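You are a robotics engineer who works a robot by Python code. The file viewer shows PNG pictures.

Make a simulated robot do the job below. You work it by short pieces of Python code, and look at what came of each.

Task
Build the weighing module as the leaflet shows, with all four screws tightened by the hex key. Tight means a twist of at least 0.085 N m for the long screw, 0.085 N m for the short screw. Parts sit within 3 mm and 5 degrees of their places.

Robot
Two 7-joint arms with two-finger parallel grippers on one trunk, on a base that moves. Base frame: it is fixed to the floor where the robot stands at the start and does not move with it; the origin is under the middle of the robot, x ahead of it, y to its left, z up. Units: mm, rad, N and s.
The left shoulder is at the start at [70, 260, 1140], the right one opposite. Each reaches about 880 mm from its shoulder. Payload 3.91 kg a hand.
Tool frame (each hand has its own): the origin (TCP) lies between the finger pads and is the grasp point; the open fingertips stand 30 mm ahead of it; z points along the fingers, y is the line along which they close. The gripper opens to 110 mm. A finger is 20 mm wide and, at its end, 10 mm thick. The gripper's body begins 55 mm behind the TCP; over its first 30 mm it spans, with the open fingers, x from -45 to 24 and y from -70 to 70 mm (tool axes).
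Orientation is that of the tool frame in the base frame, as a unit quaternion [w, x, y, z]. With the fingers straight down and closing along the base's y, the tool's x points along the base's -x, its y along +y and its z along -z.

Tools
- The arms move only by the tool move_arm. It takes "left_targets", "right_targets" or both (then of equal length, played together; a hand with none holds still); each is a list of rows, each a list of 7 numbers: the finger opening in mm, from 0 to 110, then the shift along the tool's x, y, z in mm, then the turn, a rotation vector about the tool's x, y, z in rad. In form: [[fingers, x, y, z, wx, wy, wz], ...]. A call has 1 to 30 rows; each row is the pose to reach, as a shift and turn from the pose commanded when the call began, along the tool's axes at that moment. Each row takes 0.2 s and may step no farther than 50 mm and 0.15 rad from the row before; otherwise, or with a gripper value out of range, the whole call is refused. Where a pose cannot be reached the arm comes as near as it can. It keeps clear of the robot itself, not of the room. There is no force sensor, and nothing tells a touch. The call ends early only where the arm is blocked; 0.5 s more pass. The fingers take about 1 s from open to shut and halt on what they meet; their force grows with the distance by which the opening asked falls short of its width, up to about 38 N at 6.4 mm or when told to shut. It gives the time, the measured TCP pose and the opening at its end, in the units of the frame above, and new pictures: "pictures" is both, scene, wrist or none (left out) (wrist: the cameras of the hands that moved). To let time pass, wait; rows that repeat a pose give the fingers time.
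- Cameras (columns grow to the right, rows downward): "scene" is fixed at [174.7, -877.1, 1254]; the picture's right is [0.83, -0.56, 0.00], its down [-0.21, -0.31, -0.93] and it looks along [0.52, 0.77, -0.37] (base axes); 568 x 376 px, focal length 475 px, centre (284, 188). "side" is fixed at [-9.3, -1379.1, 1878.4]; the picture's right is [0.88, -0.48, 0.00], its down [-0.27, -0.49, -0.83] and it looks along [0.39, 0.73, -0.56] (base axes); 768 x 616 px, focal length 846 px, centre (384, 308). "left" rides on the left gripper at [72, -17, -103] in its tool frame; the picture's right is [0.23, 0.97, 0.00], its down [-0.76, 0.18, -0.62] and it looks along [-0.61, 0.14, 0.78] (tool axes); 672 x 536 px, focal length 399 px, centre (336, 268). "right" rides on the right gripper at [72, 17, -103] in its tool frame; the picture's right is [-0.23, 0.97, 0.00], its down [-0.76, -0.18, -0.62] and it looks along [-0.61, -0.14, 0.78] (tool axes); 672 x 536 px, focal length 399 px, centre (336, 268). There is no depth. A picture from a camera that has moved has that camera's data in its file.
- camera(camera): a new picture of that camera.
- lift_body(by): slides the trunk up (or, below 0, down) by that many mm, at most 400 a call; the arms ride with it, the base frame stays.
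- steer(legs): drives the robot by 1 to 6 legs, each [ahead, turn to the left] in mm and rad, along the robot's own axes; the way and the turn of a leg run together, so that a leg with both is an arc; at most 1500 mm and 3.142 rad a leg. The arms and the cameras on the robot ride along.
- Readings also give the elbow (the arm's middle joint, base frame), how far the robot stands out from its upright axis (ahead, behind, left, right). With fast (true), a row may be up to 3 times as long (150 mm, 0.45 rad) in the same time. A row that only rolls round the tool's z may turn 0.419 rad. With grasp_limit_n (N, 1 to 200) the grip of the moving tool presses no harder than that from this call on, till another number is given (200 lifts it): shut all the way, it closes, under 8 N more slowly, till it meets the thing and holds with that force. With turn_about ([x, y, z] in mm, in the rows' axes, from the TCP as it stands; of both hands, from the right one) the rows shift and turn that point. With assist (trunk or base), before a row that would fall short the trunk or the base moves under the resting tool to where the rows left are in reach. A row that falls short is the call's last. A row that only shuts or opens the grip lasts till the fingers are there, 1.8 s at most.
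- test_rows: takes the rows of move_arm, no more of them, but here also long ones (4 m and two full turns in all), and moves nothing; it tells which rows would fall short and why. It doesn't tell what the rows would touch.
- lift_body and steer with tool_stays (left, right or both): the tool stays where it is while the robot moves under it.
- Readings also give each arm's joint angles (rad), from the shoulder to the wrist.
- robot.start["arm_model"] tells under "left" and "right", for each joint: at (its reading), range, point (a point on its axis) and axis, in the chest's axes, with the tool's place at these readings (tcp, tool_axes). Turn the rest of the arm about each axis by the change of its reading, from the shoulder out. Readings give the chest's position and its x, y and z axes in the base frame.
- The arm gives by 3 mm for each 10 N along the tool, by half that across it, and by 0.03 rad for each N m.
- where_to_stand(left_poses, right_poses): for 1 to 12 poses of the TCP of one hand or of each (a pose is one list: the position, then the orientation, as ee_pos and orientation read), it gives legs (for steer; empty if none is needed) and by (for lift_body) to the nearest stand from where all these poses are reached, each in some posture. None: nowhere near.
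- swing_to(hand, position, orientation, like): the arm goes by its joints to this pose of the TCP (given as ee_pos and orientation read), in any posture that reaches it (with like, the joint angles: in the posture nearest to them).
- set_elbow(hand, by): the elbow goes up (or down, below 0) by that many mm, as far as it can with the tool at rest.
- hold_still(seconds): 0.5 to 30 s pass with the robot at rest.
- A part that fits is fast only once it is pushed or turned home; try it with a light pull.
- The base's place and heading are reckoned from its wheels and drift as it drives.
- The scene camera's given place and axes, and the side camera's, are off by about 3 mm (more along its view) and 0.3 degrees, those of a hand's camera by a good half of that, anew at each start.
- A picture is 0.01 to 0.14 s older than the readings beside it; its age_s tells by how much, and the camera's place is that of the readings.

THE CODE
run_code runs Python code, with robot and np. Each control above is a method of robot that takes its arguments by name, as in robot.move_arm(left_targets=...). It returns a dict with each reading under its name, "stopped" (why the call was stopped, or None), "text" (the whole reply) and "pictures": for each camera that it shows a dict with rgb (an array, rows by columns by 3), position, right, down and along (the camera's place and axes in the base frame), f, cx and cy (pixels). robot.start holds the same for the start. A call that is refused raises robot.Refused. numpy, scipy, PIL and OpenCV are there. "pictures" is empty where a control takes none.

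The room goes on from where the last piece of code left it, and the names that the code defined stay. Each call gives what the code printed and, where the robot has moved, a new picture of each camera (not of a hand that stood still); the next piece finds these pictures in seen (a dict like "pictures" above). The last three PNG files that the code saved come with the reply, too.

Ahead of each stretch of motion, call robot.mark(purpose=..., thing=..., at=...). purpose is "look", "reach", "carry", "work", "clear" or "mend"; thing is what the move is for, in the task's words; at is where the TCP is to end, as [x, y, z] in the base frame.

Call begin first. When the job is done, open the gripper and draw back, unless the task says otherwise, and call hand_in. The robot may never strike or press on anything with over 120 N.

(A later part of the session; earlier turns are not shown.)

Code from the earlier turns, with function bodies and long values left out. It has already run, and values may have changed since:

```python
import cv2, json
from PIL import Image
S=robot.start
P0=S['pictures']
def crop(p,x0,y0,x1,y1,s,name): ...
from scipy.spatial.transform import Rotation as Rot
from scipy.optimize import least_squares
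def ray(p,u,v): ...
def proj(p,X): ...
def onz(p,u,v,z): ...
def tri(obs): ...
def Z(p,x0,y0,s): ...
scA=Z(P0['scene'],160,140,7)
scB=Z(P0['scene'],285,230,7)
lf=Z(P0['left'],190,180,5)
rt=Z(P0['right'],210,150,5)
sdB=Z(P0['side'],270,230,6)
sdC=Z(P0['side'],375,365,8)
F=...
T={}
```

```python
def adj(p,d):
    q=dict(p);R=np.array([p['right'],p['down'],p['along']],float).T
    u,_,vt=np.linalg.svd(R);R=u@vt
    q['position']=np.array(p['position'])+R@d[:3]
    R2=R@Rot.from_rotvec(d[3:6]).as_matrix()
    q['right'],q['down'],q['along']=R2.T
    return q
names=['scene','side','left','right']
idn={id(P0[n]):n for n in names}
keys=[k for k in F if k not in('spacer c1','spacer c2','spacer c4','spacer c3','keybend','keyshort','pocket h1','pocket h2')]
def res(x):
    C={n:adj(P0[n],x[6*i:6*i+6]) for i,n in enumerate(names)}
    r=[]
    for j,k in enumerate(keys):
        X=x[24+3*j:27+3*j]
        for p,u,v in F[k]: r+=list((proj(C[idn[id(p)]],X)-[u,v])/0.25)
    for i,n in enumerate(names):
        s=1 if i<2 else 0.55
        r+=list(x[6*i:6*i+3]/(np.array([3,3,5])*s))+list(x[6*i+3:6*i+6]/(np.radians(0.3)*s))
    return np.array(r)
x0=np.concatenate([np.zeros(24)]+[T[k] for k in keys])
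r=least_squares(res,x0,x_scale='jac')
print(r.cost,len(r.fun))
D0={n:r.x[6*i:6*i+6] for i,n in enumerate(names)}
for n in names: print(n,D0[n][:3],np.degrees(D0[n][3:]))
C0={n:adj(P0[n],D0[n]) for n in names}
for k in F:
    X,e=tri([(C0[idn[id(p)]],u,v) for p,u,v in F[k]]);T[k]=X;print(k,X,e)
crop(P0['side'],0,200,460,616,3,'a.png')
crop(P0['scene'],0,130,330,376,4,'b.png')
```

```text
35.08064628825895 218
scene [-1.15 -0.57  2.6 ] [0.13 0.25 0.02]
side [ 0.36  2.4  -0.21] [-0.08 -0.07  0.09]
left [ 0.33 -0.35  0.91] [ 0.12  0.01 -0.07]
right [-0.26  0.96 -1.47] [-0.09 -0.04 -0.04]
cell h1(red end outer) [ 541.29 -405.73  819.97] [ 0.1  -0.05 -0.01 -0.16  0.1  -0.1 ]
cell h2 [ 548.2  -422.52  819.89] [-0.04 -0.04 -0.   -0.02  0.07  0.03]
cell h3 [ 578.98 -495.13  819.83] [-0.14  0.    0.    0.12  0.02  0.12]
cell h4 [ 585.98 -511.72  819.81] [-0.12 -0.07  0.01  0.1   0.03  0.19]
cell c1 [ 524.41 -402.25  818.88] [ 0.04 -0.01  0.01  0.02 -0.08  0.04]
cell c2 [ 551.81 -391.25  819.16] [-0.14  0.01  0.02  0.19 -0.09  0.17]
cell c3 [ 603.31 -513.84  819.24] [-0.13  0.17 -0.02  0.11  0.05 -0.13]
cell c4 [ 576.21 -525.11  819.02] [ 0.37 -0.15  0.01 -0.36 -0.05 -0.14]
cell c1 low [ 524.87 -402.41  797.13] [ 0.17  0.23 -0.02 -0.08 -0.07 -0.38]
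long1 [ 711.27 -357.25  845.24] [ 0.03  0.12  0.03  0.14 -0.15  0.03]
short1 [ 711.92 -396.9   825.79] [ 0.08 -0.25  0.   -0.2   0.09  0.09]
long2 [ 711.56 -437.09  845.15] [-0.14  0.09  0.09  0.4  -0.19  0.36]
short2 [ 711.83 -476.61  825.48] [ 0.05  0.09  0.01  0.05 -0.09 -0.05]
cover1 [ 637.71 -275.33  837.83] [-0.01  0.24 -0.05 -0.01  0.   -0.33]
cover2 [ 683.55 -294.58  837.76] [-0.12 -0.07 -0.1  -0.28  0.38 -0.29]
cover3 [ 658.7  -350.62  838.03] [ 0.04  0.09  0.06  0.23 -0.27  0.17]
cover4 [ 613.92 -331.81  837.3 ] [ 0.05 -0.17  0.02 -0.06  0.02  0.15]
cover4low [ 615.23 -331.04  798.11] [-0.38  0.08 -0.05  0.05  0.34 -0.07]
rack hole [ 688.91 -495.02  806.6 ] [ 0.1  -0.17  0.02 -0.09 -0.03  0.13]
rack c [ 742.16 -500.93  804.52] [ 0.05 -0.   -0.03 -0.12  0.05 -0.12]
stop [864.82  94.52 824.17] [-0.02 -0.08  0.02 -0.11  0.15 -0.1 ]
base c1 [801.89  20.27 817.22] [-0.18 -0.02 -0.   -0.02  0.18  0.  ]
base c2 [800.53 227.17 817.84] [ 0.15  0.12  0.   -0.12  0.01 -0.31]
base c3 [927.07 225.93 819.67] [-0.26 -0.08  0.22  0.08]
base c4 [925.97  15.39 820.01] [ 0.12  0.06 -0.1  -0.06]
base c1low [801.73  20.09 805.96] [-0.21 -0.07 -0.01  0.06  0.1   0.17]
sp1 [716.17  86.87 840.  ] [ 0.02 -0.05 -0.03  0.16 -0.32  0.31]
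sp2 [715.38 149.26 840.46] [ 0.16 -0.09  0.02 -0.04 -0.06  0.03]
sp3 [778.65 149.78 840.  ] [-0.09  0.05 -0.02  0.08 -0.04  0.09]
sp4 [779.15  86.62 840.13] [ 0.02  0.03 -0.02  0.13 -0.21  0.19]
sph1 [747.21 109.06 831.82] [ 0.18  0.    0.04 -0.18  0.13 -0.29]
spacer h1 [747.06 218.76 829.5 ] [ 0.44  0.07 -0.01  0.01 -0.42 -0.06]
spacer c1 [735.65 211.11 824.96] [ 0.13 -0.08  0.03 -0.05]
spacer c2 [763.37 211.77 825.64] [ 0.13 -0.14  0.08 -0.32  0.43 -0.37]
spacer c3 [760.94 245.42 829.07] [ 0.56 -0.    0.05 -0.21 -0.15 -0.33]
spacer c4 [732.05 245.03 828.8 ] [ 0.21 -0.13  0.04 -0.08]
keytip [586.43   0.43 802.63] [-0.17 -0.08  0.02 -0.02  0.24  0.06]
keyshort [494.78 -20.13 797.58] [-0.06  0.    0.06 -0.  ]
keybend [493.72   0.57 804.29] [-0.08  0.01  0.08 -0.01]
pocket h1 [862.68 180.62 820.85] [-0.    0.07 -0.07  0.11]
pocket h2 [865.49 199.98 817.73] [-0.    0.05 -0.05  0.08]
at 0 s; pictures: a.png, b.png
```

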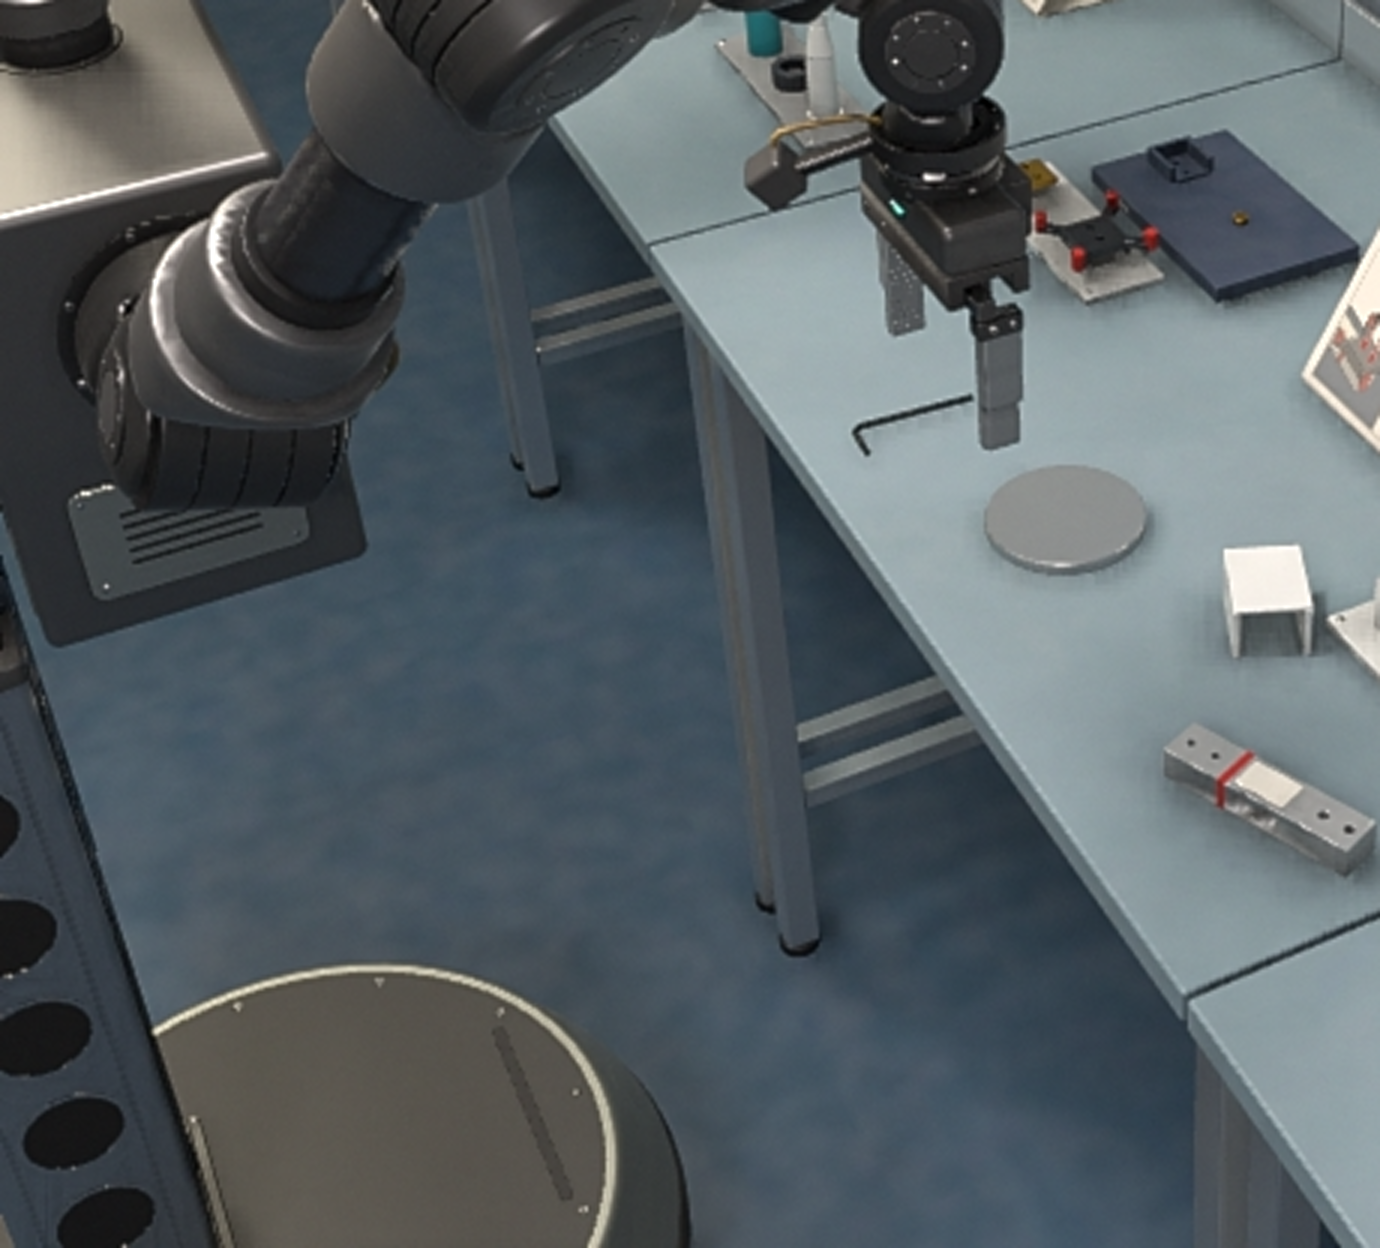

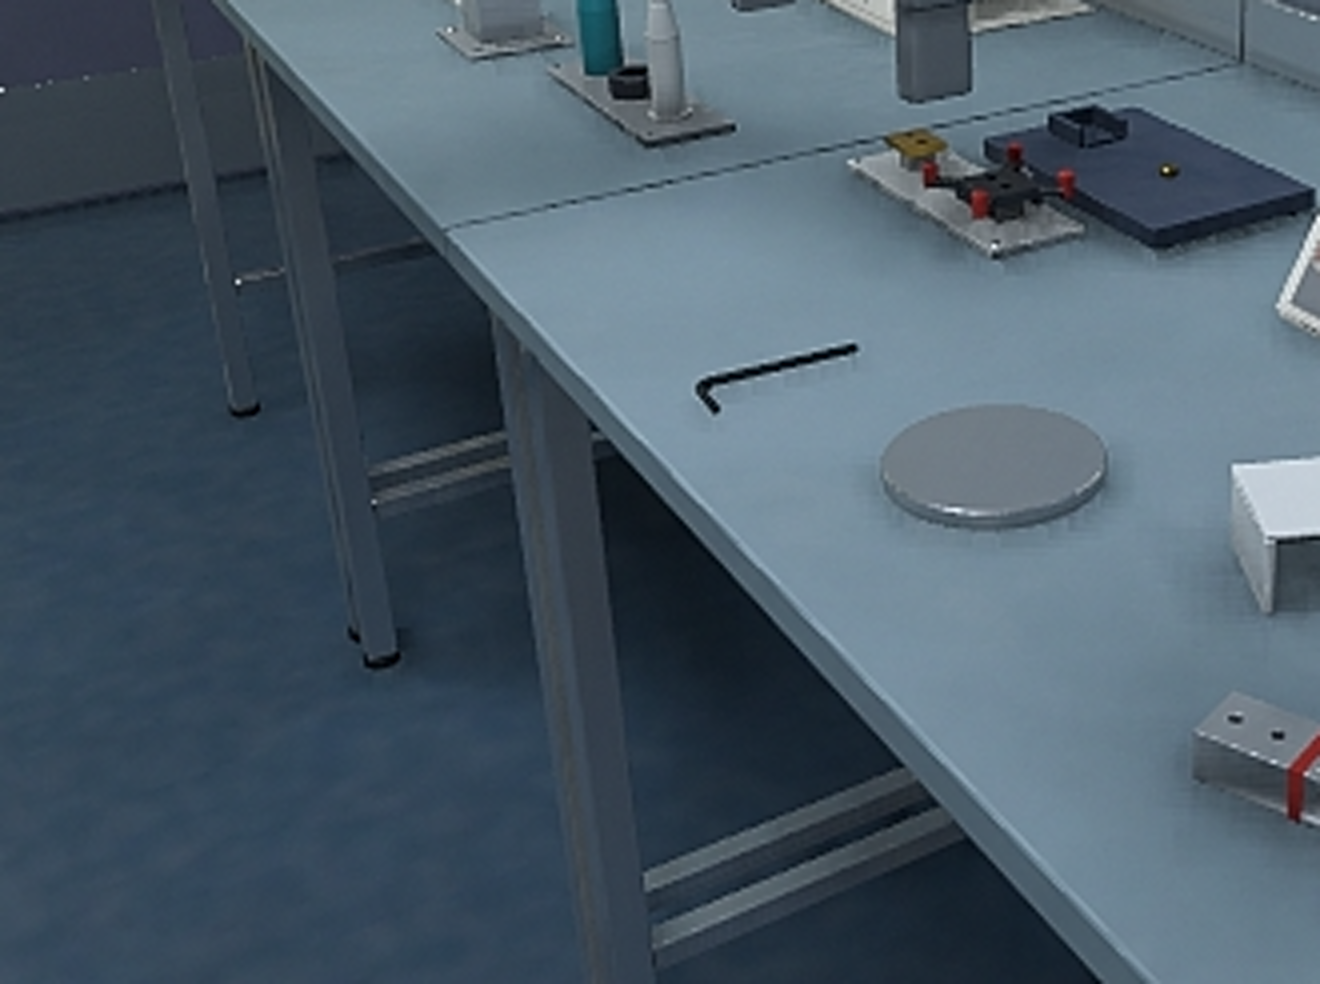

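```python
sd=C0['side'];sc=C0['scene']
print('edge',onz(sd,652/3,200+246/3,798),onz(sd,1187/3,200+1000/3,798))
print('leg foot',onz(sd,800/3,200+948/3,0))
print('base rim',[onz(sd,u/3,200+v/3,z) for z in(250,) for u,v in[(380,968),(612,1170),(160,1030)]])
print('chest',onz(sd,275/3,200+160/3,1240),onz(sd,365/3,200+550/3,980))
la=Z(sc,310,80,5);lb=Z(sd,425,195,5)
for a,b in[((317,39),(366,43)),((1252,232),(1069,527)),((845,1070),(649,1226)),((45,637),(45,655))]:
    print('leaflet',tri([la(*a),lb(*b)]))
pa=Z(sc,160,140,7);pb=Z(sd,270,230,6)
print('pan',tri([pa(621,735),pb(511,850)]))
for z in (806,808,810):print([onz(*pa(u,v),z) for u,v in[(422,745),(820,735)]],[onz(*pb(u,v),z) for u,v in[(349,855),(674,850)]])
for n,pt in[('tip',pa(381,539)),('bend',pa(103,607)),('short',pa(135,652)),('tip',pb(325,614)),('bend',pb(89,683)),('short',pb(116,728))]: print(n,onz(*pt,801))
AM=S['arm_model']
def fk(h,q,full=False):
    m=AM[h];R=np.eye(3);t=np.zeros(3);pts=[];axs=[]
    for i in range(7):
        a=np.array(m['axis'][i],float);a/=np.linalg.norm(a);p=np.array(m['point'][i],float)
        pts.append(R@p+t);axs.append(R@a)
        Ri=Rot.from_rotvec(a*(q[i]-m['at'][i])).as_matrix()
        t=t+R@(p-Ri@p);R=R@Ri
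    P=R@np.array(m['tcp'])+t;Rt=R@np.array(m['tool_axes']).T
    return (P,Rt,np.array(pts),np.array(axs)) if full else (P,Rt)
def ik(h,P,R,q0,w=0.02,marg=0.03):
    rg=np.array(AM[h]['range']);q0=np.clip(q0,rg[:,0]+marg+1e-3,rg[:,1]-marg-1e-3)
    def f(q):
        p,r=fk(h,q);return np.concatenate([(p-P)/100,Rot.from_matrix(r@R.T).as_rotvec()*2,w*(q-q0)])
    r=least_squares(f,q0,bounds=(rg[:,0]+marg,rg[:,1]-marg),max_nfev=60)
    return r.x,np.linalg.norm(r.fun[:3])*100,np.linalg.norm(r.fun[3:6])/2
def down(yaw):
    # yaw=0: tool x = -base x ; yaw turns about base z
    return Rot.from_euler('z',yaw).as_matrix()@np.diag([-1.,1,-1])
def quat(R):
    x,y,z,w=Rot.from_matrix(R).as_quat();return [w,x,y,z]
def q2R(q): return Rot.from_quat([q[1],q[2],q[3],q[0]]).as_matrix()
def pose(P,R): return [float(a) for a in list(P)+quat(R)]
print(robot.where_to_stand(left_poses=[pose([865,190,930],down(0)),pose([747,228,850],down(np.pi/2)),pose([865,95,930],down(0))],right_poses=[pose([865,190,870],down(np.pi/2)),pose([865,190,930],down(np.pi/2)),pose([564,-457,830],down(np.pi/2)),pose([712,-476,850],down(np.pi/2)),pose([560,0,830],down(0))]))
```

```text
edge [451.7  316.35 798.  ] [ 452.43 -560.76  798.  ]
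leg foot [495.98 281.27   0.  ]
base rim [array([112.63, 206.45, 250.  ]), array([218.17, -80.06, 250.  ]), array([-61.17, 226.27, 250.  ])]
chest [ 124.55 -212.76 1240.  ] [ 127.3  -198.25  980.  ]
leaflet (array([ 959.19,  -88.98, 1063.98]), array([-0.1 , -0.05,  0.09,  0.05]))
leaflet (array([ 963.74, -509.28, 1062.64]), array([-0.1 , -0.11,  0.1 ,  0.13]))
leaflet (array([ 818.51, -507.64,  798.14]), array([ 0.07,  0.13, -0.06, -0.16]))
leaflet (array([805.66, -96.67, 806.26]), array([ 0.21,  0.11, -0.19, -0.12]))
pan (array([ 582.42, -156.8 ,  804.44]), array([-0.1 , -0.03,  0.1 ,  0.03]))
[array([ 532.59, -133.44,  806.  ]), array([ 627.01, -190.7 ,  806.  ])] [array([ 531.94, -134.59,  806.  ]), array([ 630.03, -184.8 ,  806.  ])]
[array([ 530.99, -136.75,  808.  ]), array([ 624.99, -193.76,  808.  ])] [array([ 530.93, -136.92,  808.  ]), array([ 628.83, -187.03,  808.  ])]
[array([ 529.39, -140.06,  810.  ]), array([ 622.97, -196.81,  810.  ])] [array([ 529.92, -139.25,  810.  ]), array([ 627.64, -189.27,  810.  ])]
tip [588.03   2.99 801.  ]
bend [496.21   6.91 801.  ]
short [492.49 -26.6  801.  ]
tip [586.97   2.98 801.  ]
bend [495.1    4.87 801.  ]
short [493.05 -24.4  801.  ]
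{'stopped': None, 'text': 'legs: [[0.0, -0.197], [382.4, 0.0], [0.0, 0.721]]\nby: 100.0', 'legs': [[0.0, -0.197], [382.4, 0.0], [0.0, 0.721]], 'by': 100.0, 'pictures': {}}
at 0 s; pictures: scene, side
```

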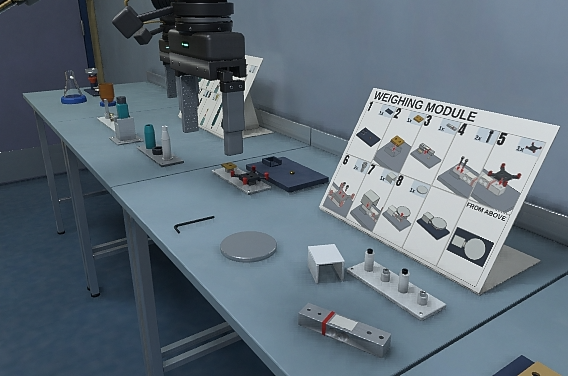

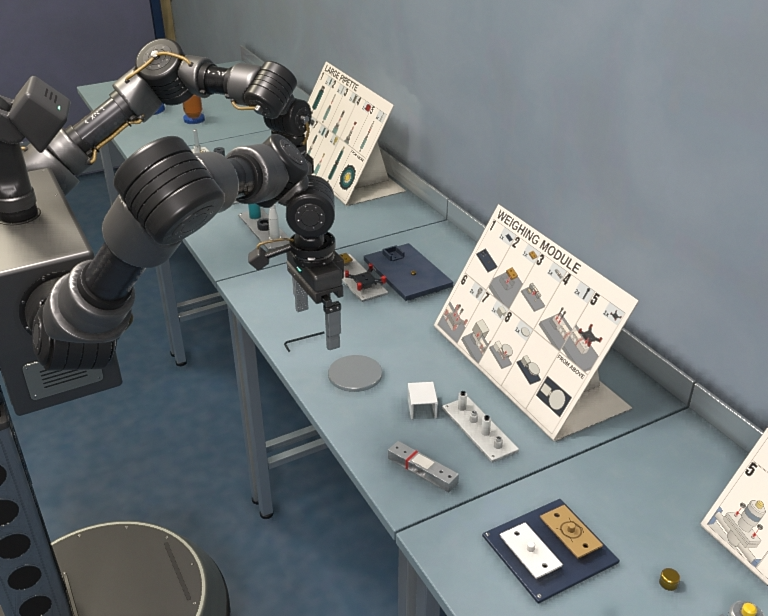

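```python
import time
def ikfast(h,P,R,q0,it=60,marg=0.02):
    rg=np.array(AM[h]['range']);q=np.clip(np.array(q0,float),rg[:,0]+marg,rg[:,1]-marg)
    for k in range(it):
        p,r,pts,ax=fk(h,q,True)
        e=np.concatenate([(P-p)/300,Rot.from_matrix(R@r.T).as_rotvec()])
        if np.linalg.norm(e)<1e-3: break
        J=np.vstack([np.cross(ax,p-pts).T/300,ax.T])
        W=np.ones(7)
        for _ in range(2):
            Jw=J*W;dq=W*(Jw.T@np.linalg.solve(Jw@Jw.T+1e-3*np.eye(6),e))
            bad=((q<=rg[:,0]+marg+1e-6)&(dq<0))|((q>=rg[:,1]-marg-1e-6)&(dq>0))
            if not bad.any():break
            W[bad]=0
        dq*=min(1,0.4/(np.abs(dq).max()+1e-9));q=np.clip(q+dq,rg[:,0]+marg,rg[:,1]-marg)
    return q,np.linalg.norm(e)
def tochest(st,P,R):
    Rz=Rot.from_euler('z',st[2]).as_matrix()
    return Rz.T@(np.array(P,float)-[st[0],st[1],st[3]]),Rz.T@R
qL0=np.array(S['left_joint angles']);qR0=np.array(S['right_joint angles'])
print(fk('right',qL0*[1,1,1,1,1,1,1])[0], fk('right',qL0*[1,1,1,1,1,1,1],True)[2][3])
rng=np.random.default_rng(0)
rg=np.array(AM['right']['range'])
t=time.time()
st=(300,-30,0.35,1140)
for P,yw in[([865,190,870],np.pi/2),([564,-457,830],-1.17),([712,-476,860],np.pi/2)]:
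    Pc,Rc=tochest(st,P,down(yw));print(P,Pc)
    for k in range(12):
        q,e=ikfast('right',Pc,Rc,rng.uniform(rg[:,0],rg[:,1]))
        if e<2e-3: print('   ',q,fk('right',q,True)[2][3])
print(time.time()-t)
```

```text
[ 582.64 -117.47  -69.57] [ 399.19 -280.72  187.87]
[865, 190, 870] [ 606.18   12.92 -270.  ]
[564, -457, 830] [ 101.58 -491.64 -310.  ]
[712, -476, 860] [ 234.09 -560.23 -280.  ]
    [ 1.27  1.81 -1.41  2.25 -1.43 -0.03  0.8 ] [  15.26 -635.12   22.05]
    [ 2.14  0.47  2.02  2.26  0.71 -0.    0.88] [ 349.62 -457.91  163.54]
    [-0.74  2.54 -0.97  2.26  0.33  0.    0.86] [ 283.94 -495.6   207.  ]
    [-0.09  2.14 -0.77  2.26 -0.57 -0.    0.83] [ 109.38 -590.16  183.41]
    [ 1.63  0.34  1.67  2.25  1.45 -0.03  0.9 ] [ 415.61 -415.86   17.31]
    [-0.5   2.39 -0.86  2.26 -0.03  0.    0.85] [ 212.07 -535.44  219.34]
    [ 1.71  0.35  1.73  2.25  1.33 -0.02  0.9 ] [ 411.73 -419.07   44.29]
1.0610296726226807
at 0 s; pictures: none, as the robot has not moved
```

```python
seeds=[np.array(a) for a in([2.1,0.13,-1.95,1.28,-1.46,0.6,0],[2.14,0.47,2.02,2.26,0.71,0,0.],[1.8,0.5,-1.8,1.5,-1.0,0,0],[2.2,0.2,-2.4,1.0,-0.5,0.5,0],[2.2,0.2,2.4,1.0,0.5,0.5,0],[-0.3,2.5,0.5,2,-1,0.7,0],[1.7,0.3,1.7,1,1.3,0,0])]
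def reach(h,Pc,zonly=True):
    out=[]
    for s in seeds:
        for yw in(0,np.pi):
            q,e=ikfast(h,np.array(Pc,float),down(yw),s,it=40)
            if e<2e-3: out.append(q);break
    return out
for dz in(-200,-270,-340,-410,-480):
    for ang in(-0.6,0,0.5,0.9):
        ok=[]
        for rr in (200,260,320,580,610,640,670,700):
            Pc=[70+rr*np.cos(ang),-260+rr*np.sin(ang),dz]
            ok.append(f"{rr}:{len(reach('right',Pc))}")
        print(dz,ang,ok)
```

```text
-200 -0.6 ['200:0', '260:0', '320:7', '580:7', '610:7', '640:4', '670:0', '700:0']
-200 0 ['200:0', '260:0', '320:4', '580:6', '610:6', '640:0', '670:0', '700:0']
-200 0.5 ['200:0', '260:0', '320:3', '580:3', '610:3', '640:0', '670:0', '700:0']
-200 0.9 ['200:0', '260:0', '320:3', '580:0', '610:0', '640:0', '670:0', '700:0']
-270 -0.6 ['200:0', '260:0', '320:7', '580:7', '610:7', '640:3', '670:0', '700:0']
-270 0 ['200:0', '260:0', '320:4', '580:6', '610:6', '640:6', '670:0', '700:0']
-270 0.5 ['200:0', '260:0', '320:3', '580:3', '610:3', '640:0', '670:0', '700:0']
-270 0.9 ['200:0', '260:0', '320:3', '580:0', '610:0', '640:0', '670:0', '700:0']
-340 -0.6 ['200:0', '260:7', '320:7', '580:6', '610:6', '640:0', '670:0', '700:0']
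-340 0 ['200:0', '260:3', '320:3', '580:6', '610:6', '640:0', '670:0', '700:0']
-340 0.5 ['200:0', '260:3', '320:3', '580:3', '610:3', '640:0', '670:0', '700:0']
-340 0.9 ['200:0', '260:3', '320:3', '580:0', '610:0', '640:0', '670:0', '700:0']
-410 -0.6 ['200:6', '260:6', '320:6', '580:6', '610:6', '640:0', '670:0', '700:0']
-410 0 ['200:3', '260:3', '320:3', '580:6', '610:6', '640:0', '670:0', '700:0']
-410 0.5 ['200:3', '260:3', '320:3', '580:3', '610:0', '640:0', '670:0', '700:0']
-410 0.9 ['200:3', '260:3', '320:3', '580:0', '610:0', '640:0', '670:0', '700:0']
-480 -0.6 ['200:6', '260:6', '320:6', '580:6', '610:4', '640:0', '670:0', '700:0']
-480 0 ['200:3', '260:3', '320:3', '580:6', '610:0', '640:0', '670:0', '700:0']
-480 0.5 ['200:3', '260:3', '320:3', '580:3', '610:0', '640:0', '670:0', '700:0']
-480 0.9 ['200:3', '260:3', '320:3', '580:0', '610:0', '640:0', '670:0', '700:0']
at 0 s; pictures: none, as the robot has not moved
```

```python
for u,v in[(690,1230),(670,1130),(640,1070),(612,1170)]:
    o,d=ray(sd,u/3,200+v/3);t=-(o[:2]@d[:2])/(d[:2]@d[:2]);print(o+t*d,np.linalg.norm((o+t*d)[:2]))
def maxreach(ang,dz):
    q=np.array([2.1,0.13,-1.95,1.28,-1.4,0.6,0]);best=0
    for rr in range(400,700,10):
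        Pc=np.array([70+rr*np.cos(ang),-260+rr*np.sin(ang),dz])
        ok=False
        for yw in(0,np.pi):
            q1=q.copy();q1[6]=0
            q2,e=ikfast('right',Pc,down(yw),q1,it=60,marg=0.05)
            if e<2e-3: ok=True;q=q2;break
        if ok:best=rr;qb=q
        elif best:break
    return best
for dz in(-200,-270,-340,-410,-480):
    print(dz,[(a,maxreach(a,dz)) for a in(0,0.2,0.4,0.6,0.8,1.0)])
```

```text
[274.05 -58.83 115.37] 280.29636653283825
[271.57 -57.74 240.23] 277.6413687742907
[257.72 -51.87 312.74] 262.8897441109964
[225.28 -39.47 199.23] 228.711762744263
-200 [(0, 630), (0.2, 630), (0.4, 640), (0.6, 600), (0.8, 540), (1.0, 450)]
-270 [(0, 640), (0.2, 640), (0.4, 640), (0.6, 600), (0.8, 540), (1.0, 430)]
-340 [(0, 630), (0.2, 630), (0.4, 630), (0.6, 590), (0.8, 540), (1.0, 420)]
-410 [(0, 650), (0.2, 650), (0.4, 650), (0.6, 580), (0.8, 530), (1.0, 430)]
-480 [(0, 620), (0.2, 620), (0.4, 620), (0.6, 590), (0.8, 520), (1.0, 450)]
at 0 s; pictures: none, as the robot has not moved
```

```python
def mr(a): return np.interp(a,[0,0.4,0.6,0.8,1.0,1.4],[630,630,590,535,430,250])
def marg(st,h,P):
    Pc,_=tochest(st,list(P)+[900],np.eye(3));s=1 if h=='right' else -1
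    d=Pc[:2]-[70,-260*s];return mr(np.arctan2(d[1]*s,d[0]))-np.linalg.norm(d),np.linalg.norm(d)
out=[]
for bx in range(260,440,10):
  for by in range(-120,40,10):
    leg=np.hypot(476-bx,261-by)-284
    if leg<45: continue
    for th in np.arange(0,0.7,0.05):
        st=(bx,by,th,1240)
        m=[marg(st,'right',(865,199))[0],marg(st,'left',(865,86))[0],marg(st,'left',(865,199))[0]]
        out.append((min(m),bx,by,round(th,2),round(leg),np.round(m),round(marg(st,'right',(712,-357))[1]),round(marg(st,'right',(648,-312))[1]),round(marg(st,'right',(570,3))[0])))
out.sort(key=lambda a:-a[0])
for bx in range(280,440,20):
    print([o for o in out if o[1]==bx][0])
```

```text
(np.float64(-20.40986606093361), 280, -20, np.float64(0.3), 59, array([-16., -20.,  33.]), 308, 233, 261)
(np.float64(-6.958977640020521), 300, -20, np.float64(0.3), 48, array([-7., -3., 53.]), 290, 214, 252)
(np.float64(4.1241783708944695), 320, -40, np.float64(0.35), 55, array([ 4.,  5., 61.]), 256, 181, 216)
(np.float64(12.1811639890459), 340, -60, np.float64(0.4), 65, array([14., 12., 65.]), 223, 148, 178)
(np.float64(22.55970692919209), 360, -50, np.float64(0.4), 48, array([30., 23., 81.]), 209, 132, 159)
(np.float64(30.237235296850372), 380, -70, np.float64(0.45), 61, array([37., 30., 87.]), 177, 100, 121)
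(np.float64(41.603350661987974), 400, -70, np.float64(0.45), 56, array([ 42.,  48., 107.]), 159, 81, 89)
(np.float64(49.141814941178154), 420, -80, np.float64(0.5), 62, array([ 56.,  49., 108.]), 134, 56, 60)
at 0 s; pictures: none, as the robot has not moved
```

```python
ST=(355,-45,0.38,1330)
def ikw(h,P,R,q0,st=None,free7=True):
    st=st or ST
    Pc,Rc=tochest(st,P,R)
    old=AM[h]['range'][6][:]
    AM[h]['range'][6]=[-9,9]
    q,e=ikfast(h,Pc,Rc,q0,it=100,marg=0.05)
    AM[h]['range'][6]=old
    q[6]=(q[6]+np.pi)%(2*np.pi)-np.pi
    el=fk(h,q,True)[2][3];Rz=Rot.from_euler('z',st[2]).as_matrix()
    return q,round(e,4),Rz@el+[st[0],st[1],st[3]]
qa=np.array([1.8,0.13,-1.95,1.28,-1.4,0.6,0])
for n,P,yw in[('pocket',[865,199,880],90),('cell',[865,140,860],90),('spider place',[865,95,870],90),('spider',[747,118,855],90),('key',[570,3,827],0),('L1',[712,-357,868],90),('L1up',[712,-357,930],90),('S2',[712,-477,850],90),('cover',[648,-312,850],66),('pan',[580,-160,830],0)]:
    print('R',n,*ikw('right',P,down(np.radians(yw)),qa))
for n,P,yw in[('spacer',[747,228,855],0),('pocket',[865,190,860],0),('screw',[865,199,960],0),('short',[865,86,960],0),('short',[865,86,1000],0),('pan',[580,-160,830],0)]:
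    print('L',n,*ikw('left',P,down(np.radians(yw)),qa))
st0=(0,0,0,1140)
for yw in(-67.1,112.9):
  print(ikw('right',[564,-458,830],down(np.radians(yw)),qa,st0));print(ikw('right',[564,-458,830],down(np.radians(yw)),qR0,st0))
```

```text
R pocket [ 1.3  -0.31 -1.91  0.6  -1.21  0.06  1.34] 0.0006 [ 775.98   -3.69 1226.47]
R cell [ 1.28 -0.08 -1.85  0.97 -1.2  -0.1   1.46] 0.0 [ 825.46  -73.02 1214.32]
R spider place [ 1.3   0.07 -1.83  1.22 -1.22 -0.16  1.54] 0.0 [ 852.6  -122.55 1220.53]
R spider [ 1.22 -0.04 -1.85  1.45 -1.27 -0.31  1.87] 0.0009 [ 826.8   -89.54 1194.11]
R key [ 1.04 -0.09 -2.07  2.   -1.41 -0.66 -2.16] 0.0001 [ 785.68  -86.55 1126.86]
R L1 [ 1.03  1.35 -1.97  2.28 -0.84 -0.65  1.08] 0.0001 [ 733.91 -564.11 1261.85]
R L1up [ 1.5   1.4  -2.29  2.45 -1.02 -0.58  1.27] 0.0007 [ 734.27 -570.33 1303.74]
R S2 [ 1.28  1.6  -2.36  2.05 -0.54 -0.41  0.59] 0.0 [ 659.24 -611.51 1306.28]
R cover [ 0.85  1.16 -1.96  2.38 -0.86 -0.92  1.72] 0.0 [ 757.18 -525.36 1203.54]
R pan [ 1.01  0.19 -2.32  2.35 -1.4  -0.98 -2.05] 0.0008 [ 819.75 -193.85 1111.89]
L spacer [ 1.2   0.26 -1.74  1.54 -1.29 -0.35  2.45] 0.0 [ 620.31  412.47 1189.12]
L pocket [ 1.24 -0.08 -1.73  0.85 -1.25 -0.16  2.11] 0.0005 [ 672.95  298.65 1203.23]
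L screw [ 1.41  0.01 -1.67  1.11 -1.41 -0.09  2.3 ] 0.0005 [ 680.25  335.94 1267.83]
L short [ 1.4  -0.24 -1.69  0.98 -1.42 -0.09  2.41] 0.0001 [ 696.88  243.26 1265.74]
L short [ 1.51 -0.23 -1.73  1.07 -1.42  0.01  2.5 ] 0.0001 [ 701.    249.62 1302.83]
L pan [ 0.03 -0.35 -1.19  1.44 -0.47 -1.8   1.29] 0.0004 [400.72  84.14 985.16]
(array([ 1.92,  0.72, -2.52,  1.43, -0.9 ,  0.35, -2.83]), np.float64(0.0005), array([ 357.42, -495.26, 1218.23]))
(array([-1.1 ,  2.52,  0.32,  1.51, -0.61,  0.41, -2.68]), np.float64(0.0318), array([ 361.79, -473.74, 1255.1 ]))
(array([ 1.71,  0.83, -2.02,  1.35, -1.25,  0.17,  0.12]), np.float64(0.0002), array([ 345.6 , -519.89, 1163.95]))
(array([-1.1 ,  2.52,  0.32,  1.51, -0.61,  0.41,  0.46]), np.float64(0.0318), array([ 361.79, -473.74, 1255.09]))
at 0 s; pictures: none, as the robot has not moved
```

```python
def cr(p,x0,y0,x1,y1,s,gain=1.0,gam=1.0):
    im=p['rgb'][y0:y1,x0:x1].astype(np.float32)/255
    im=np.clip(im*gain,0,1)**gam
    return (np.clip(cv2.resize(im,None,fx=s,fy=s,interpolation=cv2.INTER_CUBIC),0,1)*255).astype(np.uint8)
def hcat(ims,name):
    h=max(i.shape[0] for i in ims)
    Image.fromarray(np.hstack([np.pad(i,((0,h-i.shape[0]),(0,6),(0,0))) for i in ims])).save(name)
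hcat([cr(P0['side'],378,240,410,268,15,2.2),cr(P0['scene'],257,150,289,178,15,2.8),cr(P0['left'],318,302,370,342,10,2.5)],'a.png')
def rect(p,c,W=1600,H=1150):
    M=cv2.getPerspectiveTransform(np.float32(c)-0.5,np.float32([[0,0],[W,0],[W,H],[0,H]]))
    return cv2.warpPerspective(p['rgb'],M,(W,H),flags=cv2.INTER_LANCZOS4)
r1=rect(P0['scene'],[la(*a)[1:] for a in[(317,39),(1252,232),(845,1070),(45,637)]])
r2=rect(P0['side'],[lb(*a)[1:] for a in[(366,43),(1069,527),(649,1226),(45,655)]])
Image.fromarray(r1).save('b.png');Image.fromarray(r2).save('c.png')
```

```text
at 0 s; pictures: a.png, b.png, c.png
```

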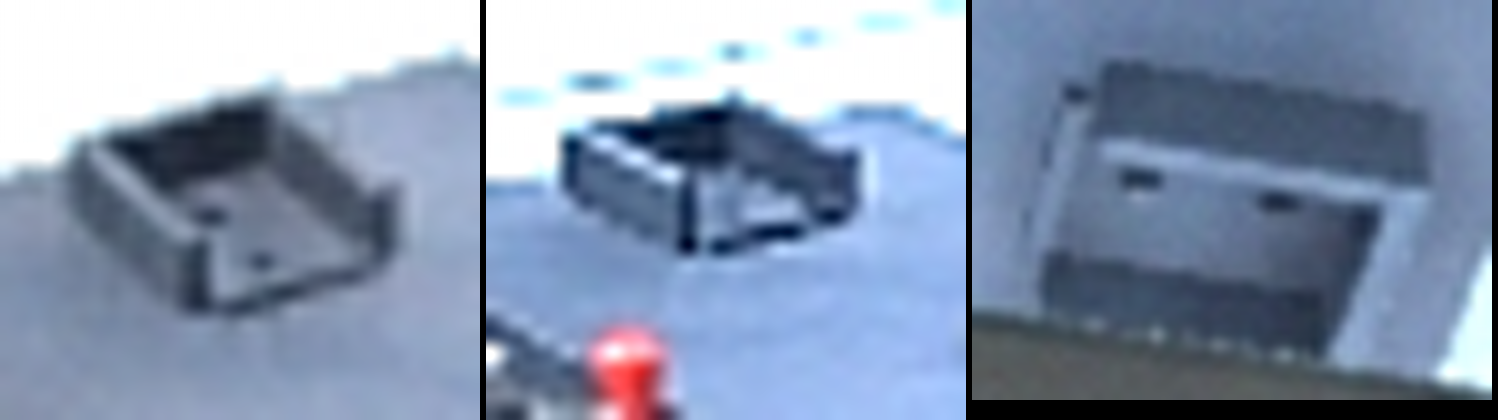

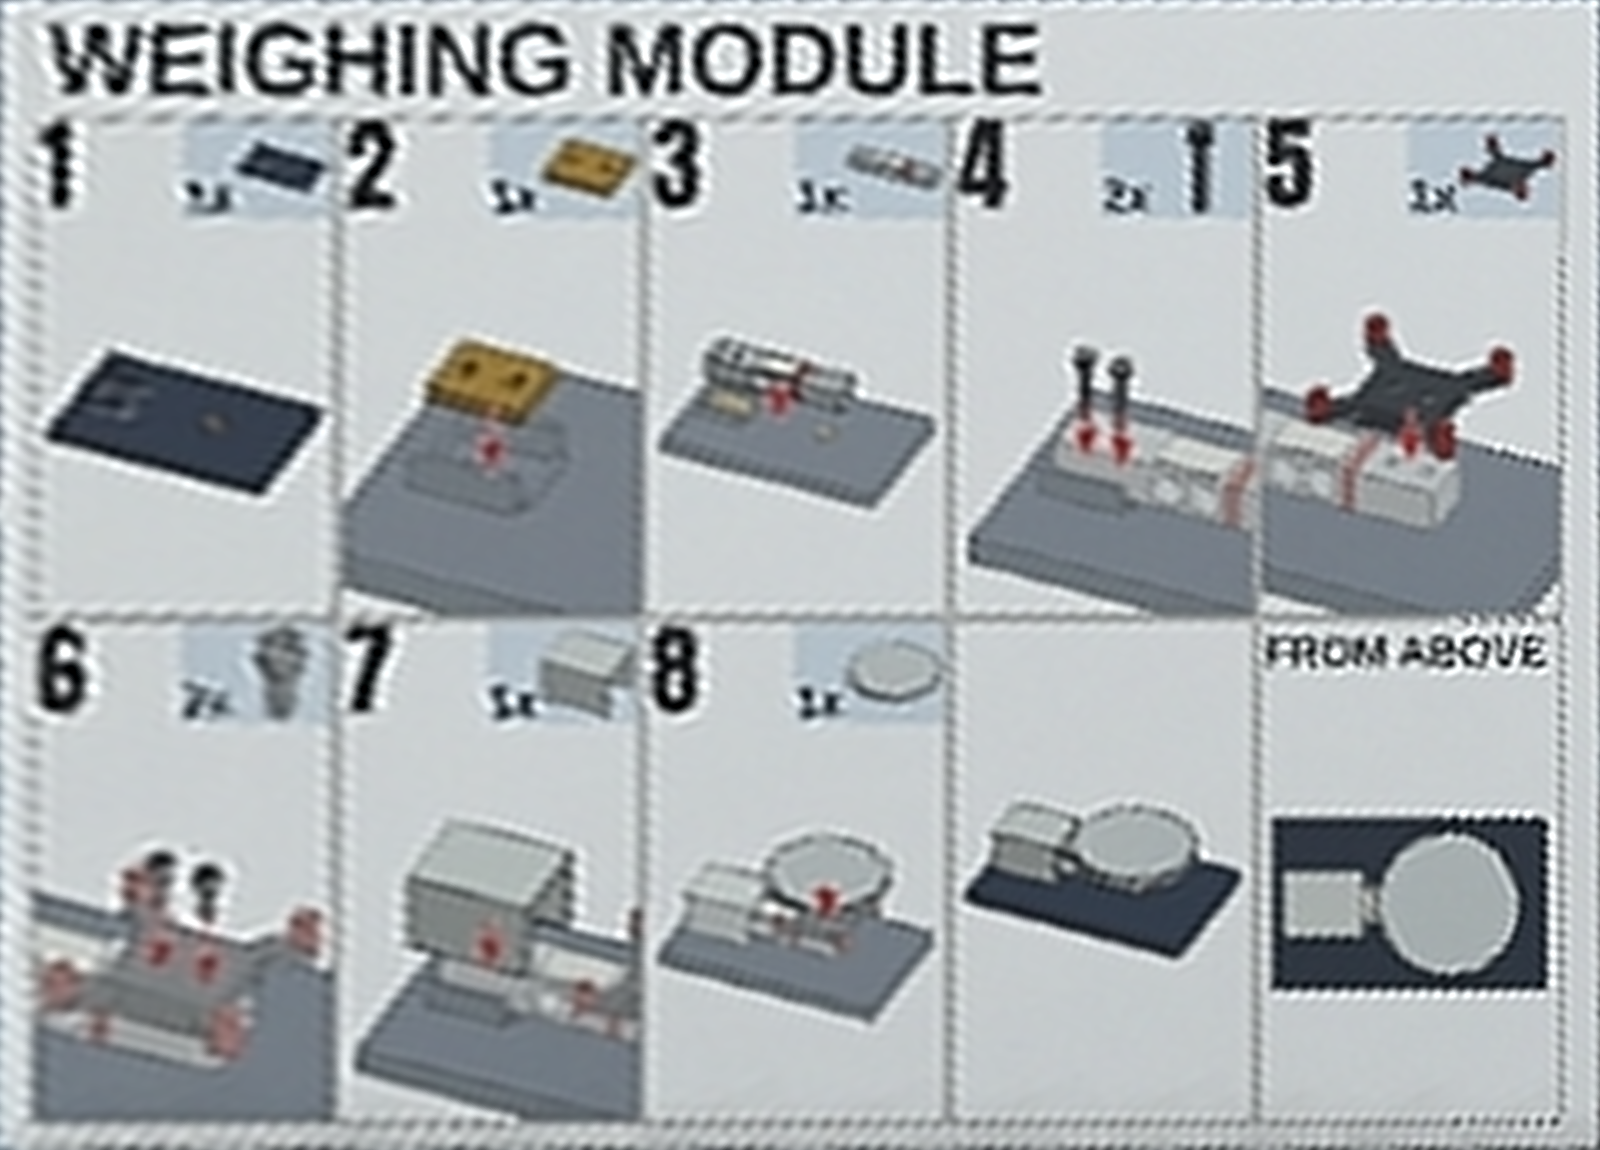

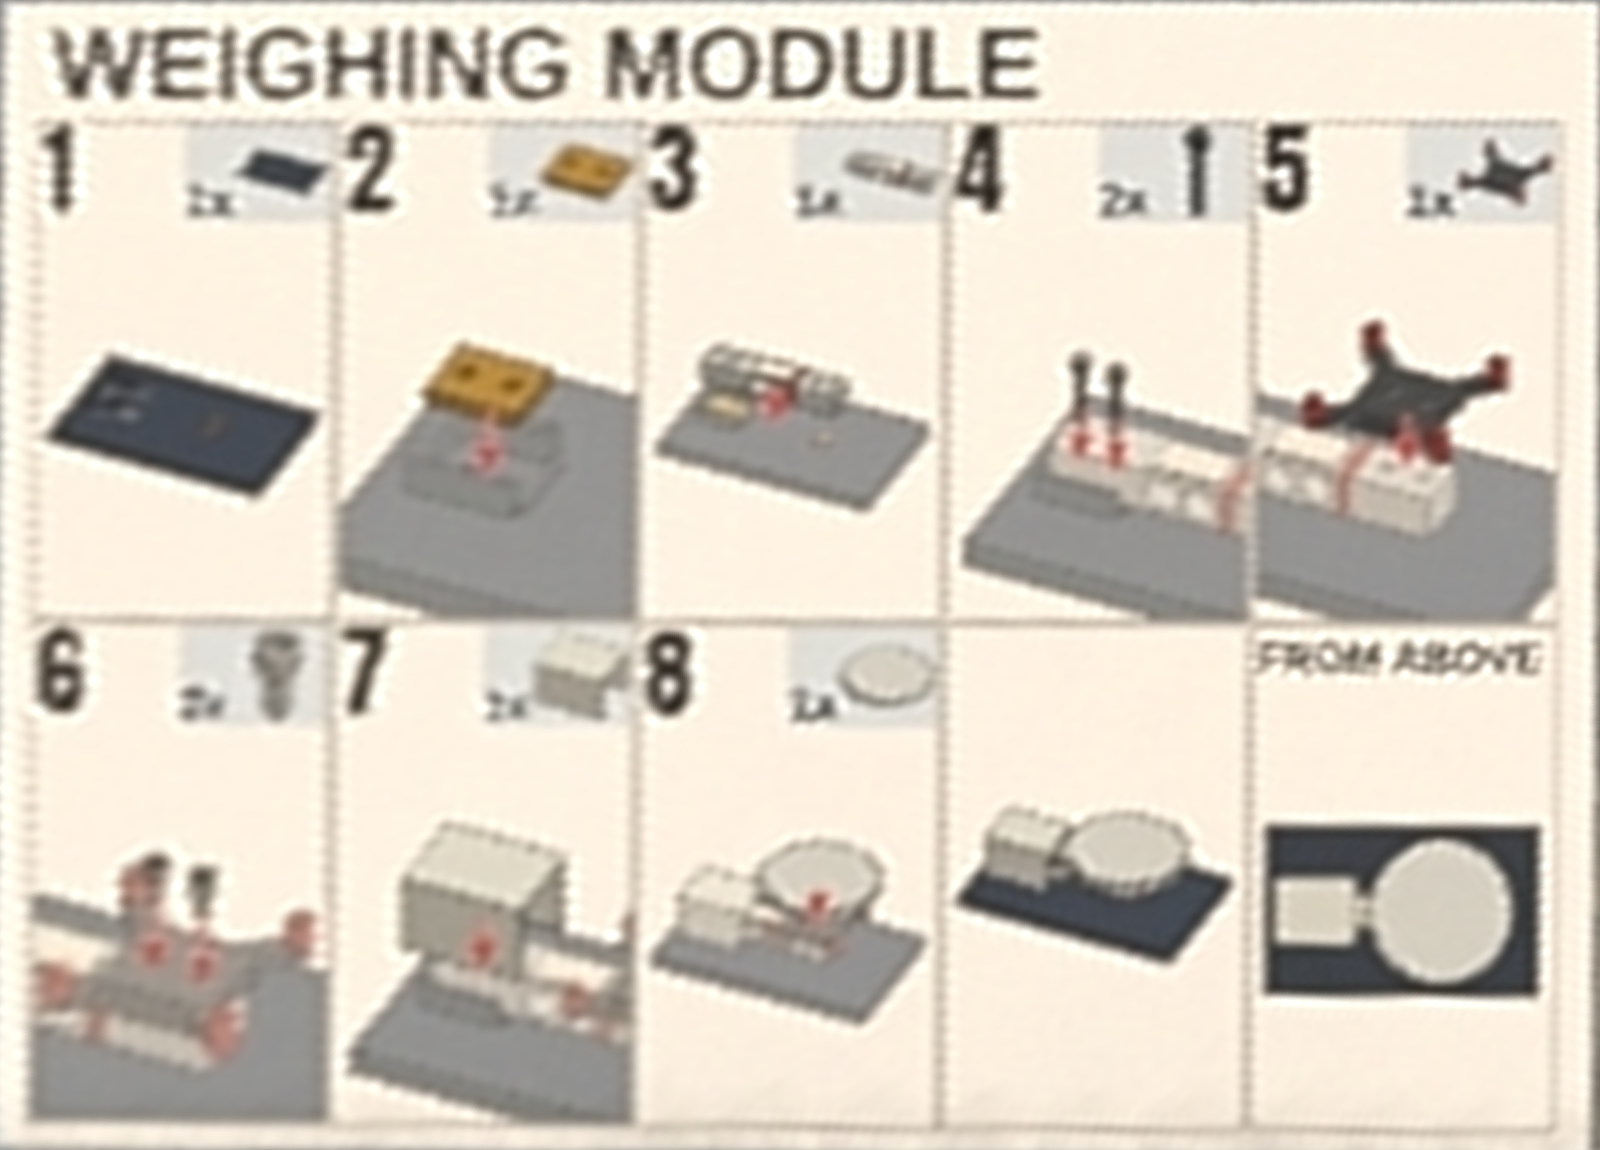

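```python
from scipy.spatial.transform import Slerp
LOG=[];last=S
cur={h:(np.array(S[h+'_ee_pos'],float),down(0)) for h in('left','right')}
grip={'left':110.,'right':110.}
def meas(h,r=None):
    r=r or last;return np.array(r[h+'_ee_pos'],float),q2R(r[h+'_orientation'])
def yawof(R): return np.degrees(np.arctan2(-R[1,0],-R[0,0]))
def report(r,hs=('left','right')):
    global last;last=r;LOG.append(r)
    print('t',r['time'],'stopped',r['stopped'],'chest',r.get('chest position'),r.get('robot x, y, heading'))
    for h in hs:
        P,R=meas(h,r);e=Rot.from_matrix(R@cur[h][1].T).as_rotvec()
        print(' ',h,P,'err',P-cur[h][0],'rot(mrad)',e*1000,'w',r[h+'_gripper_width'],'q',r[h+'_joint angles'],'elbow',r[h+'_elbow'])
def path(h,wps,v=45,w=0.14,blend=40,vend=None,n=None,start=None):
    # wps: list of (P,R,grip); rounded corners, eased speed
    P0_,R0_=start or cur[h];pts=[(P0_,R0_,grip[h])]
    for P,R,g in wps: pts.append((np.array(P,float) if P is not None else pts[-1][0],R if R is not None else pts[-1][1],g if g is not None else pts[-1][2]))
    Ps=[];Rs=[];Gs=[]
    for a,b in zip(pts[:-1],pts[1:]):
        rv=Rot.from_matrix(b[1]@a[1].T).as_rotvec()
        m=int(np.ceil(max(np.linalg.norm(b[0]-a[0])/v,np.linalg.norm(rv)/w,0.05)*20))
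        for s in np.arange(m)/m:
            Ps.append(a[0]+s*(b[0]-a[0]));Rs.append(Rot.from_rotvec(rv*s).as_matrix()@a[1]);Gs.append(a[2]+s*(b[2]-a[2]))
    Ps.append(pts[-1][0]);Rs.append(pts[-1][1]);Gs.append(pts[-1][2]);Ps=np.array(Ps);N=len(Ps)
    k=int(blend/v*20/2);Q=Ps.copy()
    for i in range(N):
        kk=min(k,i,N-1-i);Q[i]=Ps[i-kk:i+kk+1].mean(0)
    L=(N-1)/20
    if n is None: n=max(1,int(np.ceil(L+1.2)))
    if L<0.3 and n<=2: us=np.arange(1,n+1)/n
    else:
        sp=np.ones(n)
        if n>=3: sp[0]=0.55;sp[-1]=0.3;sp[-2]=0.75 if n>3 else 1
        us=np.cumsum(sp)/sp.sum()
    idx=np.round(us*(N-1)).astype(int)
    return [(Q[i],Rs[i],Gs[i]) for i in idx]
def torows(h,poses):
    P0_,R0_=cur[h]
    return [[float(np.clip(g,0,110))]+[float(a) for a in R0_.T@(P-P0_)]+[float(a) for a in Rot.from_matrix(R0_.T@R).as_rotvec()] for P,R,g in poses]
def play(left=None,right=None,pictures='both',test=False,**kw):
    d={h:list(p) for h,p in(('left',left),('right',right)) if p}
    n=max(len(p) for p in d.values())
    for h in d: d[h]+= [d[h][-1]]*(n-len(d[h]))
    if test:
        r=robot.test_rows(**{h+'_targets':torows(h,p) for h,p in d.items()});print(n,'rows:',r['text']);return r
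    assert n<=30,n
    r=robot.move_arm(**{h+'_targets':torows(h,p) for h,p in d.items()},pictures=pictures,**kw)
    for h,p in d.items(): cur[h]=(p[-1][0].copy(),p[-1][1].copy());grip[h]=p[-1][2]
    report(r,list(d))
    if r['stopped'] or 'short' in r['text']: print(r['text'])
    return r
def setgrip(h,g,n=1,**kw):
    return play(**{h:[(cur[h][0],cur[h][1],g)]*n},**kw)
def mark(p,t,at): robot.mark(purpose=p,thing=t,at=[float(a) for a in at])
cellg=np.array([570.3,-473.4,836.]);Rc=down(np.radians(112.9))
pp=path('right',[(cellg+[0,0,90],Rc,60)])
play(right=pp,test=True)
qt=ikw('right',cellg+[0,0,100],Rc,np.array([1.9,0.72,-2.3,1.43,-1.0,0.35,0.2]),st0)[0];print(qt)
for s in np.linspace(0,1,9):
    p,r_,pts,_=fk('right',qR0+s*(qt-qR0),True);print(p+[0,0,1140],r_[:,2],pts[3]+[0,0,1140])
```

```text
16 rows: every row is in reach
[ 2.07  0.75 -2.38  1.37 -1.19  0.44  0.15]
[ 423.19 -349.87 1118.19] [-0. -0. -1.] [ 197.69 -462.42 1434.78]
[ 404.2  -472.67 1130.89] [ 0.16  0.12 -0.98] [ 107.05 -535.37 1398.85]
[ 374.38 -553.63 1085.01] [ 0.28  0.26 -0.92] [  49.51 -591.53 1324.08]
[ 368.42 -575.6  1002.28] [ 0.32  0.42 -0.85] [  40.12 -626.73 1233.91]
[ 393.75 -544.23  920.28] [ 0.27  0.56 -0.79] [  79.03 -639.24 1156.32]
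[ 435.68 -486.25  865.39] [ 0.15  0.62 -0.77] [ 151.82 -629.87 1114.7 ]
[ 479.66 -438.34  845.05] [ 0.02  0.56 -0.83] [ 234.83 -601.44 1121.11]
[ 524.44 -430.85  862.99] [-0.05  0.34 -0.94] [ 302.77 -557.92 1173.97]
[ 570.3 -473.4  936. ] [ 0. -0. -1.] [ 335.44 -503.36 1260.05]
at 0 s; pictures: scene, side
```

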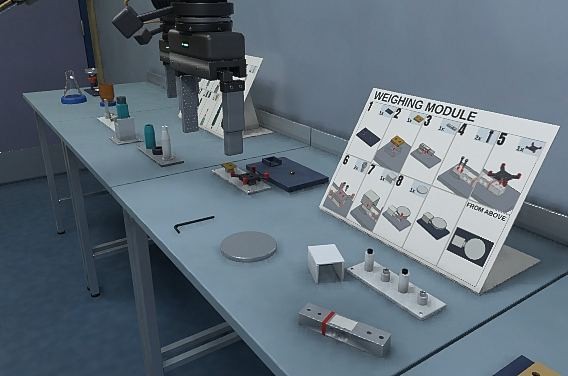

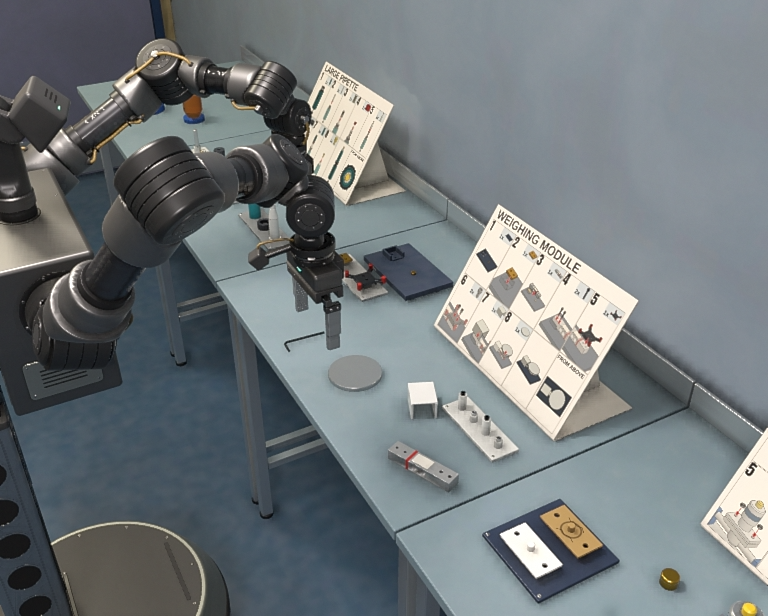

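```python
st1=(0,0,0,1330)
for zz in(940,980,1020):
  qt=ikw('right',[570.3,-473.4,zz],Rc,np.array([1.7,0.8,-2.3,1.43,-0.9,0.2,0.2]),st1)[0];print(qt)
  for s in np.linspace(0,1,9)[3:]:
    p,r_,pts,_=fk('right',qR0+s*(qt-qR0),True);print('  ',p+[0,0,1330],r_[:,2],pts[3]+[0,0,1330])
```

```text
[ 1.65  0.73 -2.33  1.23 -0.91  0.28  0.17]
   [ 381.24 -596.39 1159.38] [ 0.32  0.37 -0.87] [  56.55 -627.33 1425.29]
   [ 392.57 -575.18 1054.33] [ 0.29  0.47 -0.83] [  84.96 -639.22 1341.61]
   [ 420.68 -519.8   968.6 ] [ 0.18  0.53 -0.82] [ 146.72 -628.72 1282.16]
   [ 456.48 -465.9   915.51] [ 0.05  0.49 -0.87] [ 226.42 -598.66 1259.71]
   [ 502.81 -446.13  900.91] [-0.03  0.32 -0.95] [ 305.59 -553.05 1278.11]
   [ 570.28 -473.37  940.02] [ 0.  0. -1.] [ 367.16 -496.11 1332.68]
[ 1.74  0.76 -2.33  1.29 -0.98  0.29  0.17]
   [ 377.82 -591.21 1168.88] [ 0.32  0.37 -0.87] [  51.84 -626.51 1427.68]
   [ 392.27 -568.5  1069.69] [ 0.29  0.48 -0.83] [  81.51 -639.2  1345.68]
   [ 423.9  -513.17  990.89] [ 0.18  0.54 -0.82] [ 144.9  -630.01 1289.76]
   [ 462.07 -460.54  944.57] [ 0.05  0.5  -0.86] [ 225.28 -601.63 1272.77]
   [ 508.09 -442.85  935.88] [-0.03  0.32 -0.95] [ 302.97 -557.95 1297.89]
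   [ 570.28 -473.38  980.03] [ 0. -0. -1.] [ 360.1  -503.01 1359.21]
[ 1.83  0.77 -2.33  1.33 -1.05  0.31  0.17]
   [ 374.64 -586.86 1177.54] [ 0.32  0.37 -0.87] [  47.62 -625.97 1428.83]
   [ 391.96 -562.61 1083.68] [ 0.28  0.49 -0.82] [  78.87 -639.16 1348.24]
   [ 426.74 -507.22 1011.56] [ 0.18  0.56 -0.81] [ 144.1  -630.78 1295.82]
   [ 467.01 -455.83  972.11] [ 0.05  0.51 -0.86] [ 225.11 -603.46 1284.4 ]
   [ 512.82 -440.17  969.89] [-0.03  0.32 -0.95] [ 300.87 -560.98 1316.29]
   [ 570.28 -473.32 1020.08] [ 0. -0. -1.] [ 352.8  -507.32 1384.14]
at 0 s; pictures: none, as the robot has not moved
```

```python
mark('reach','load cell',cellg)
r=robot.lift_body(by=190)
for h in cur: cur[h]=(cur[h][0]+[0,0,190],cur[h][1])
report(r)
Ph=np.array([570.3,-473.4,960.])
qt=ikw('right',Ph,Rc,np.array([1.7,0.8,-2.3,1.43,-0.9,0.2,0.2]),st1)[0]
r=robot.swing_to(hand='right',position=list(Ph),orientation=quat(Rc),like=[float(a) for a in qt])
cur['right']=(Ph,Rc);report(r);print(r['text'])
```

```text
t 2.9 stopped None chest [0.2, 0.4, 1328.4] [-0.1, 1.7, -0.003]
  left [ 583.6  117.7 1260.1] err [1.8 0.4 0.1] rot(mrad) [2. 2. 0.] w 110.1 q [2.121, 0.131, -1.944, 1.278, -1.464, 0.604, 2.644] elbow [397.9, 284.6, 1517.1]
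  right [ 424.6 -350.3 1308.9] err [ 0.3 -0.4  0.8] rot(mrad) [ 0. -2.  0.] w 110.0 q [-0.323, 2.539, 0.506, 2.066, -1.016, 0.747, 2.709] elbow [195.6, -461.4, 1625.4]
t 7.8 stopped None chest [0.5, 0.5, 1324.6] [-0.1, 1.7, -0.003]
  left [ 583.9  117.8 1260.5] err [2.1 0.5 0.5] rot(mrad) [2. 2. 0.] w 110.1 q [2.128, 0.127, -1.948, 1.267, -1.47, 0.613, 2.635] elbow [396.9, 278.3, 1513.8]
  right [ 570.5 -474.7  959.7] err [ 0.2 -1.3 -0.3] rot(mrad) [-2.77 -0.56  1.77] w 110.0 q [1.686, 0.761, -2.267, 1.26, -1.0, 0.257, 0.143] elbow [361.7, -503.3, 1337.4]
time: 7.8
left_ee_pos: [583.9, 117.8, 1260.5]
left_orientation: [-0.001, 0.0, 1.0, 0.001]
left_gripper_width: 110.1
left_joint angles: [2.128, 0.127, -1.948, 1.267, -1.47, 0.613, 2.635]
left_elbow: [396.9, 278.3, 1513.8]
right_ee_pos: [570.5, -474.7, 959.7]
right_orientation: [0.001, 0.834, -0.552, 0.001]
right_gripper_width: 110.0
right_joint angles: [1.686, 0.761, -2.267, 1.26, -1.0, 0.257, 0.143]
right_elbow: [361.7, -503.3, 1337.4]
trunk travel left (down, up): [-840.0, 100.0]
robot x, y, heading: [-0.1, 1.7, -0.003]
stands out: [639.0, 284.0, 358.0, 584.0]
chest position: [0.5, 0.5, 1324.6]
chest axes: [[1.0, 0.0, -0.0004], [0.0, 1.0, 0.0], [0.0004, 0.0, 1.0]]
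at 8 s; pictures: scene, right, left, side
```

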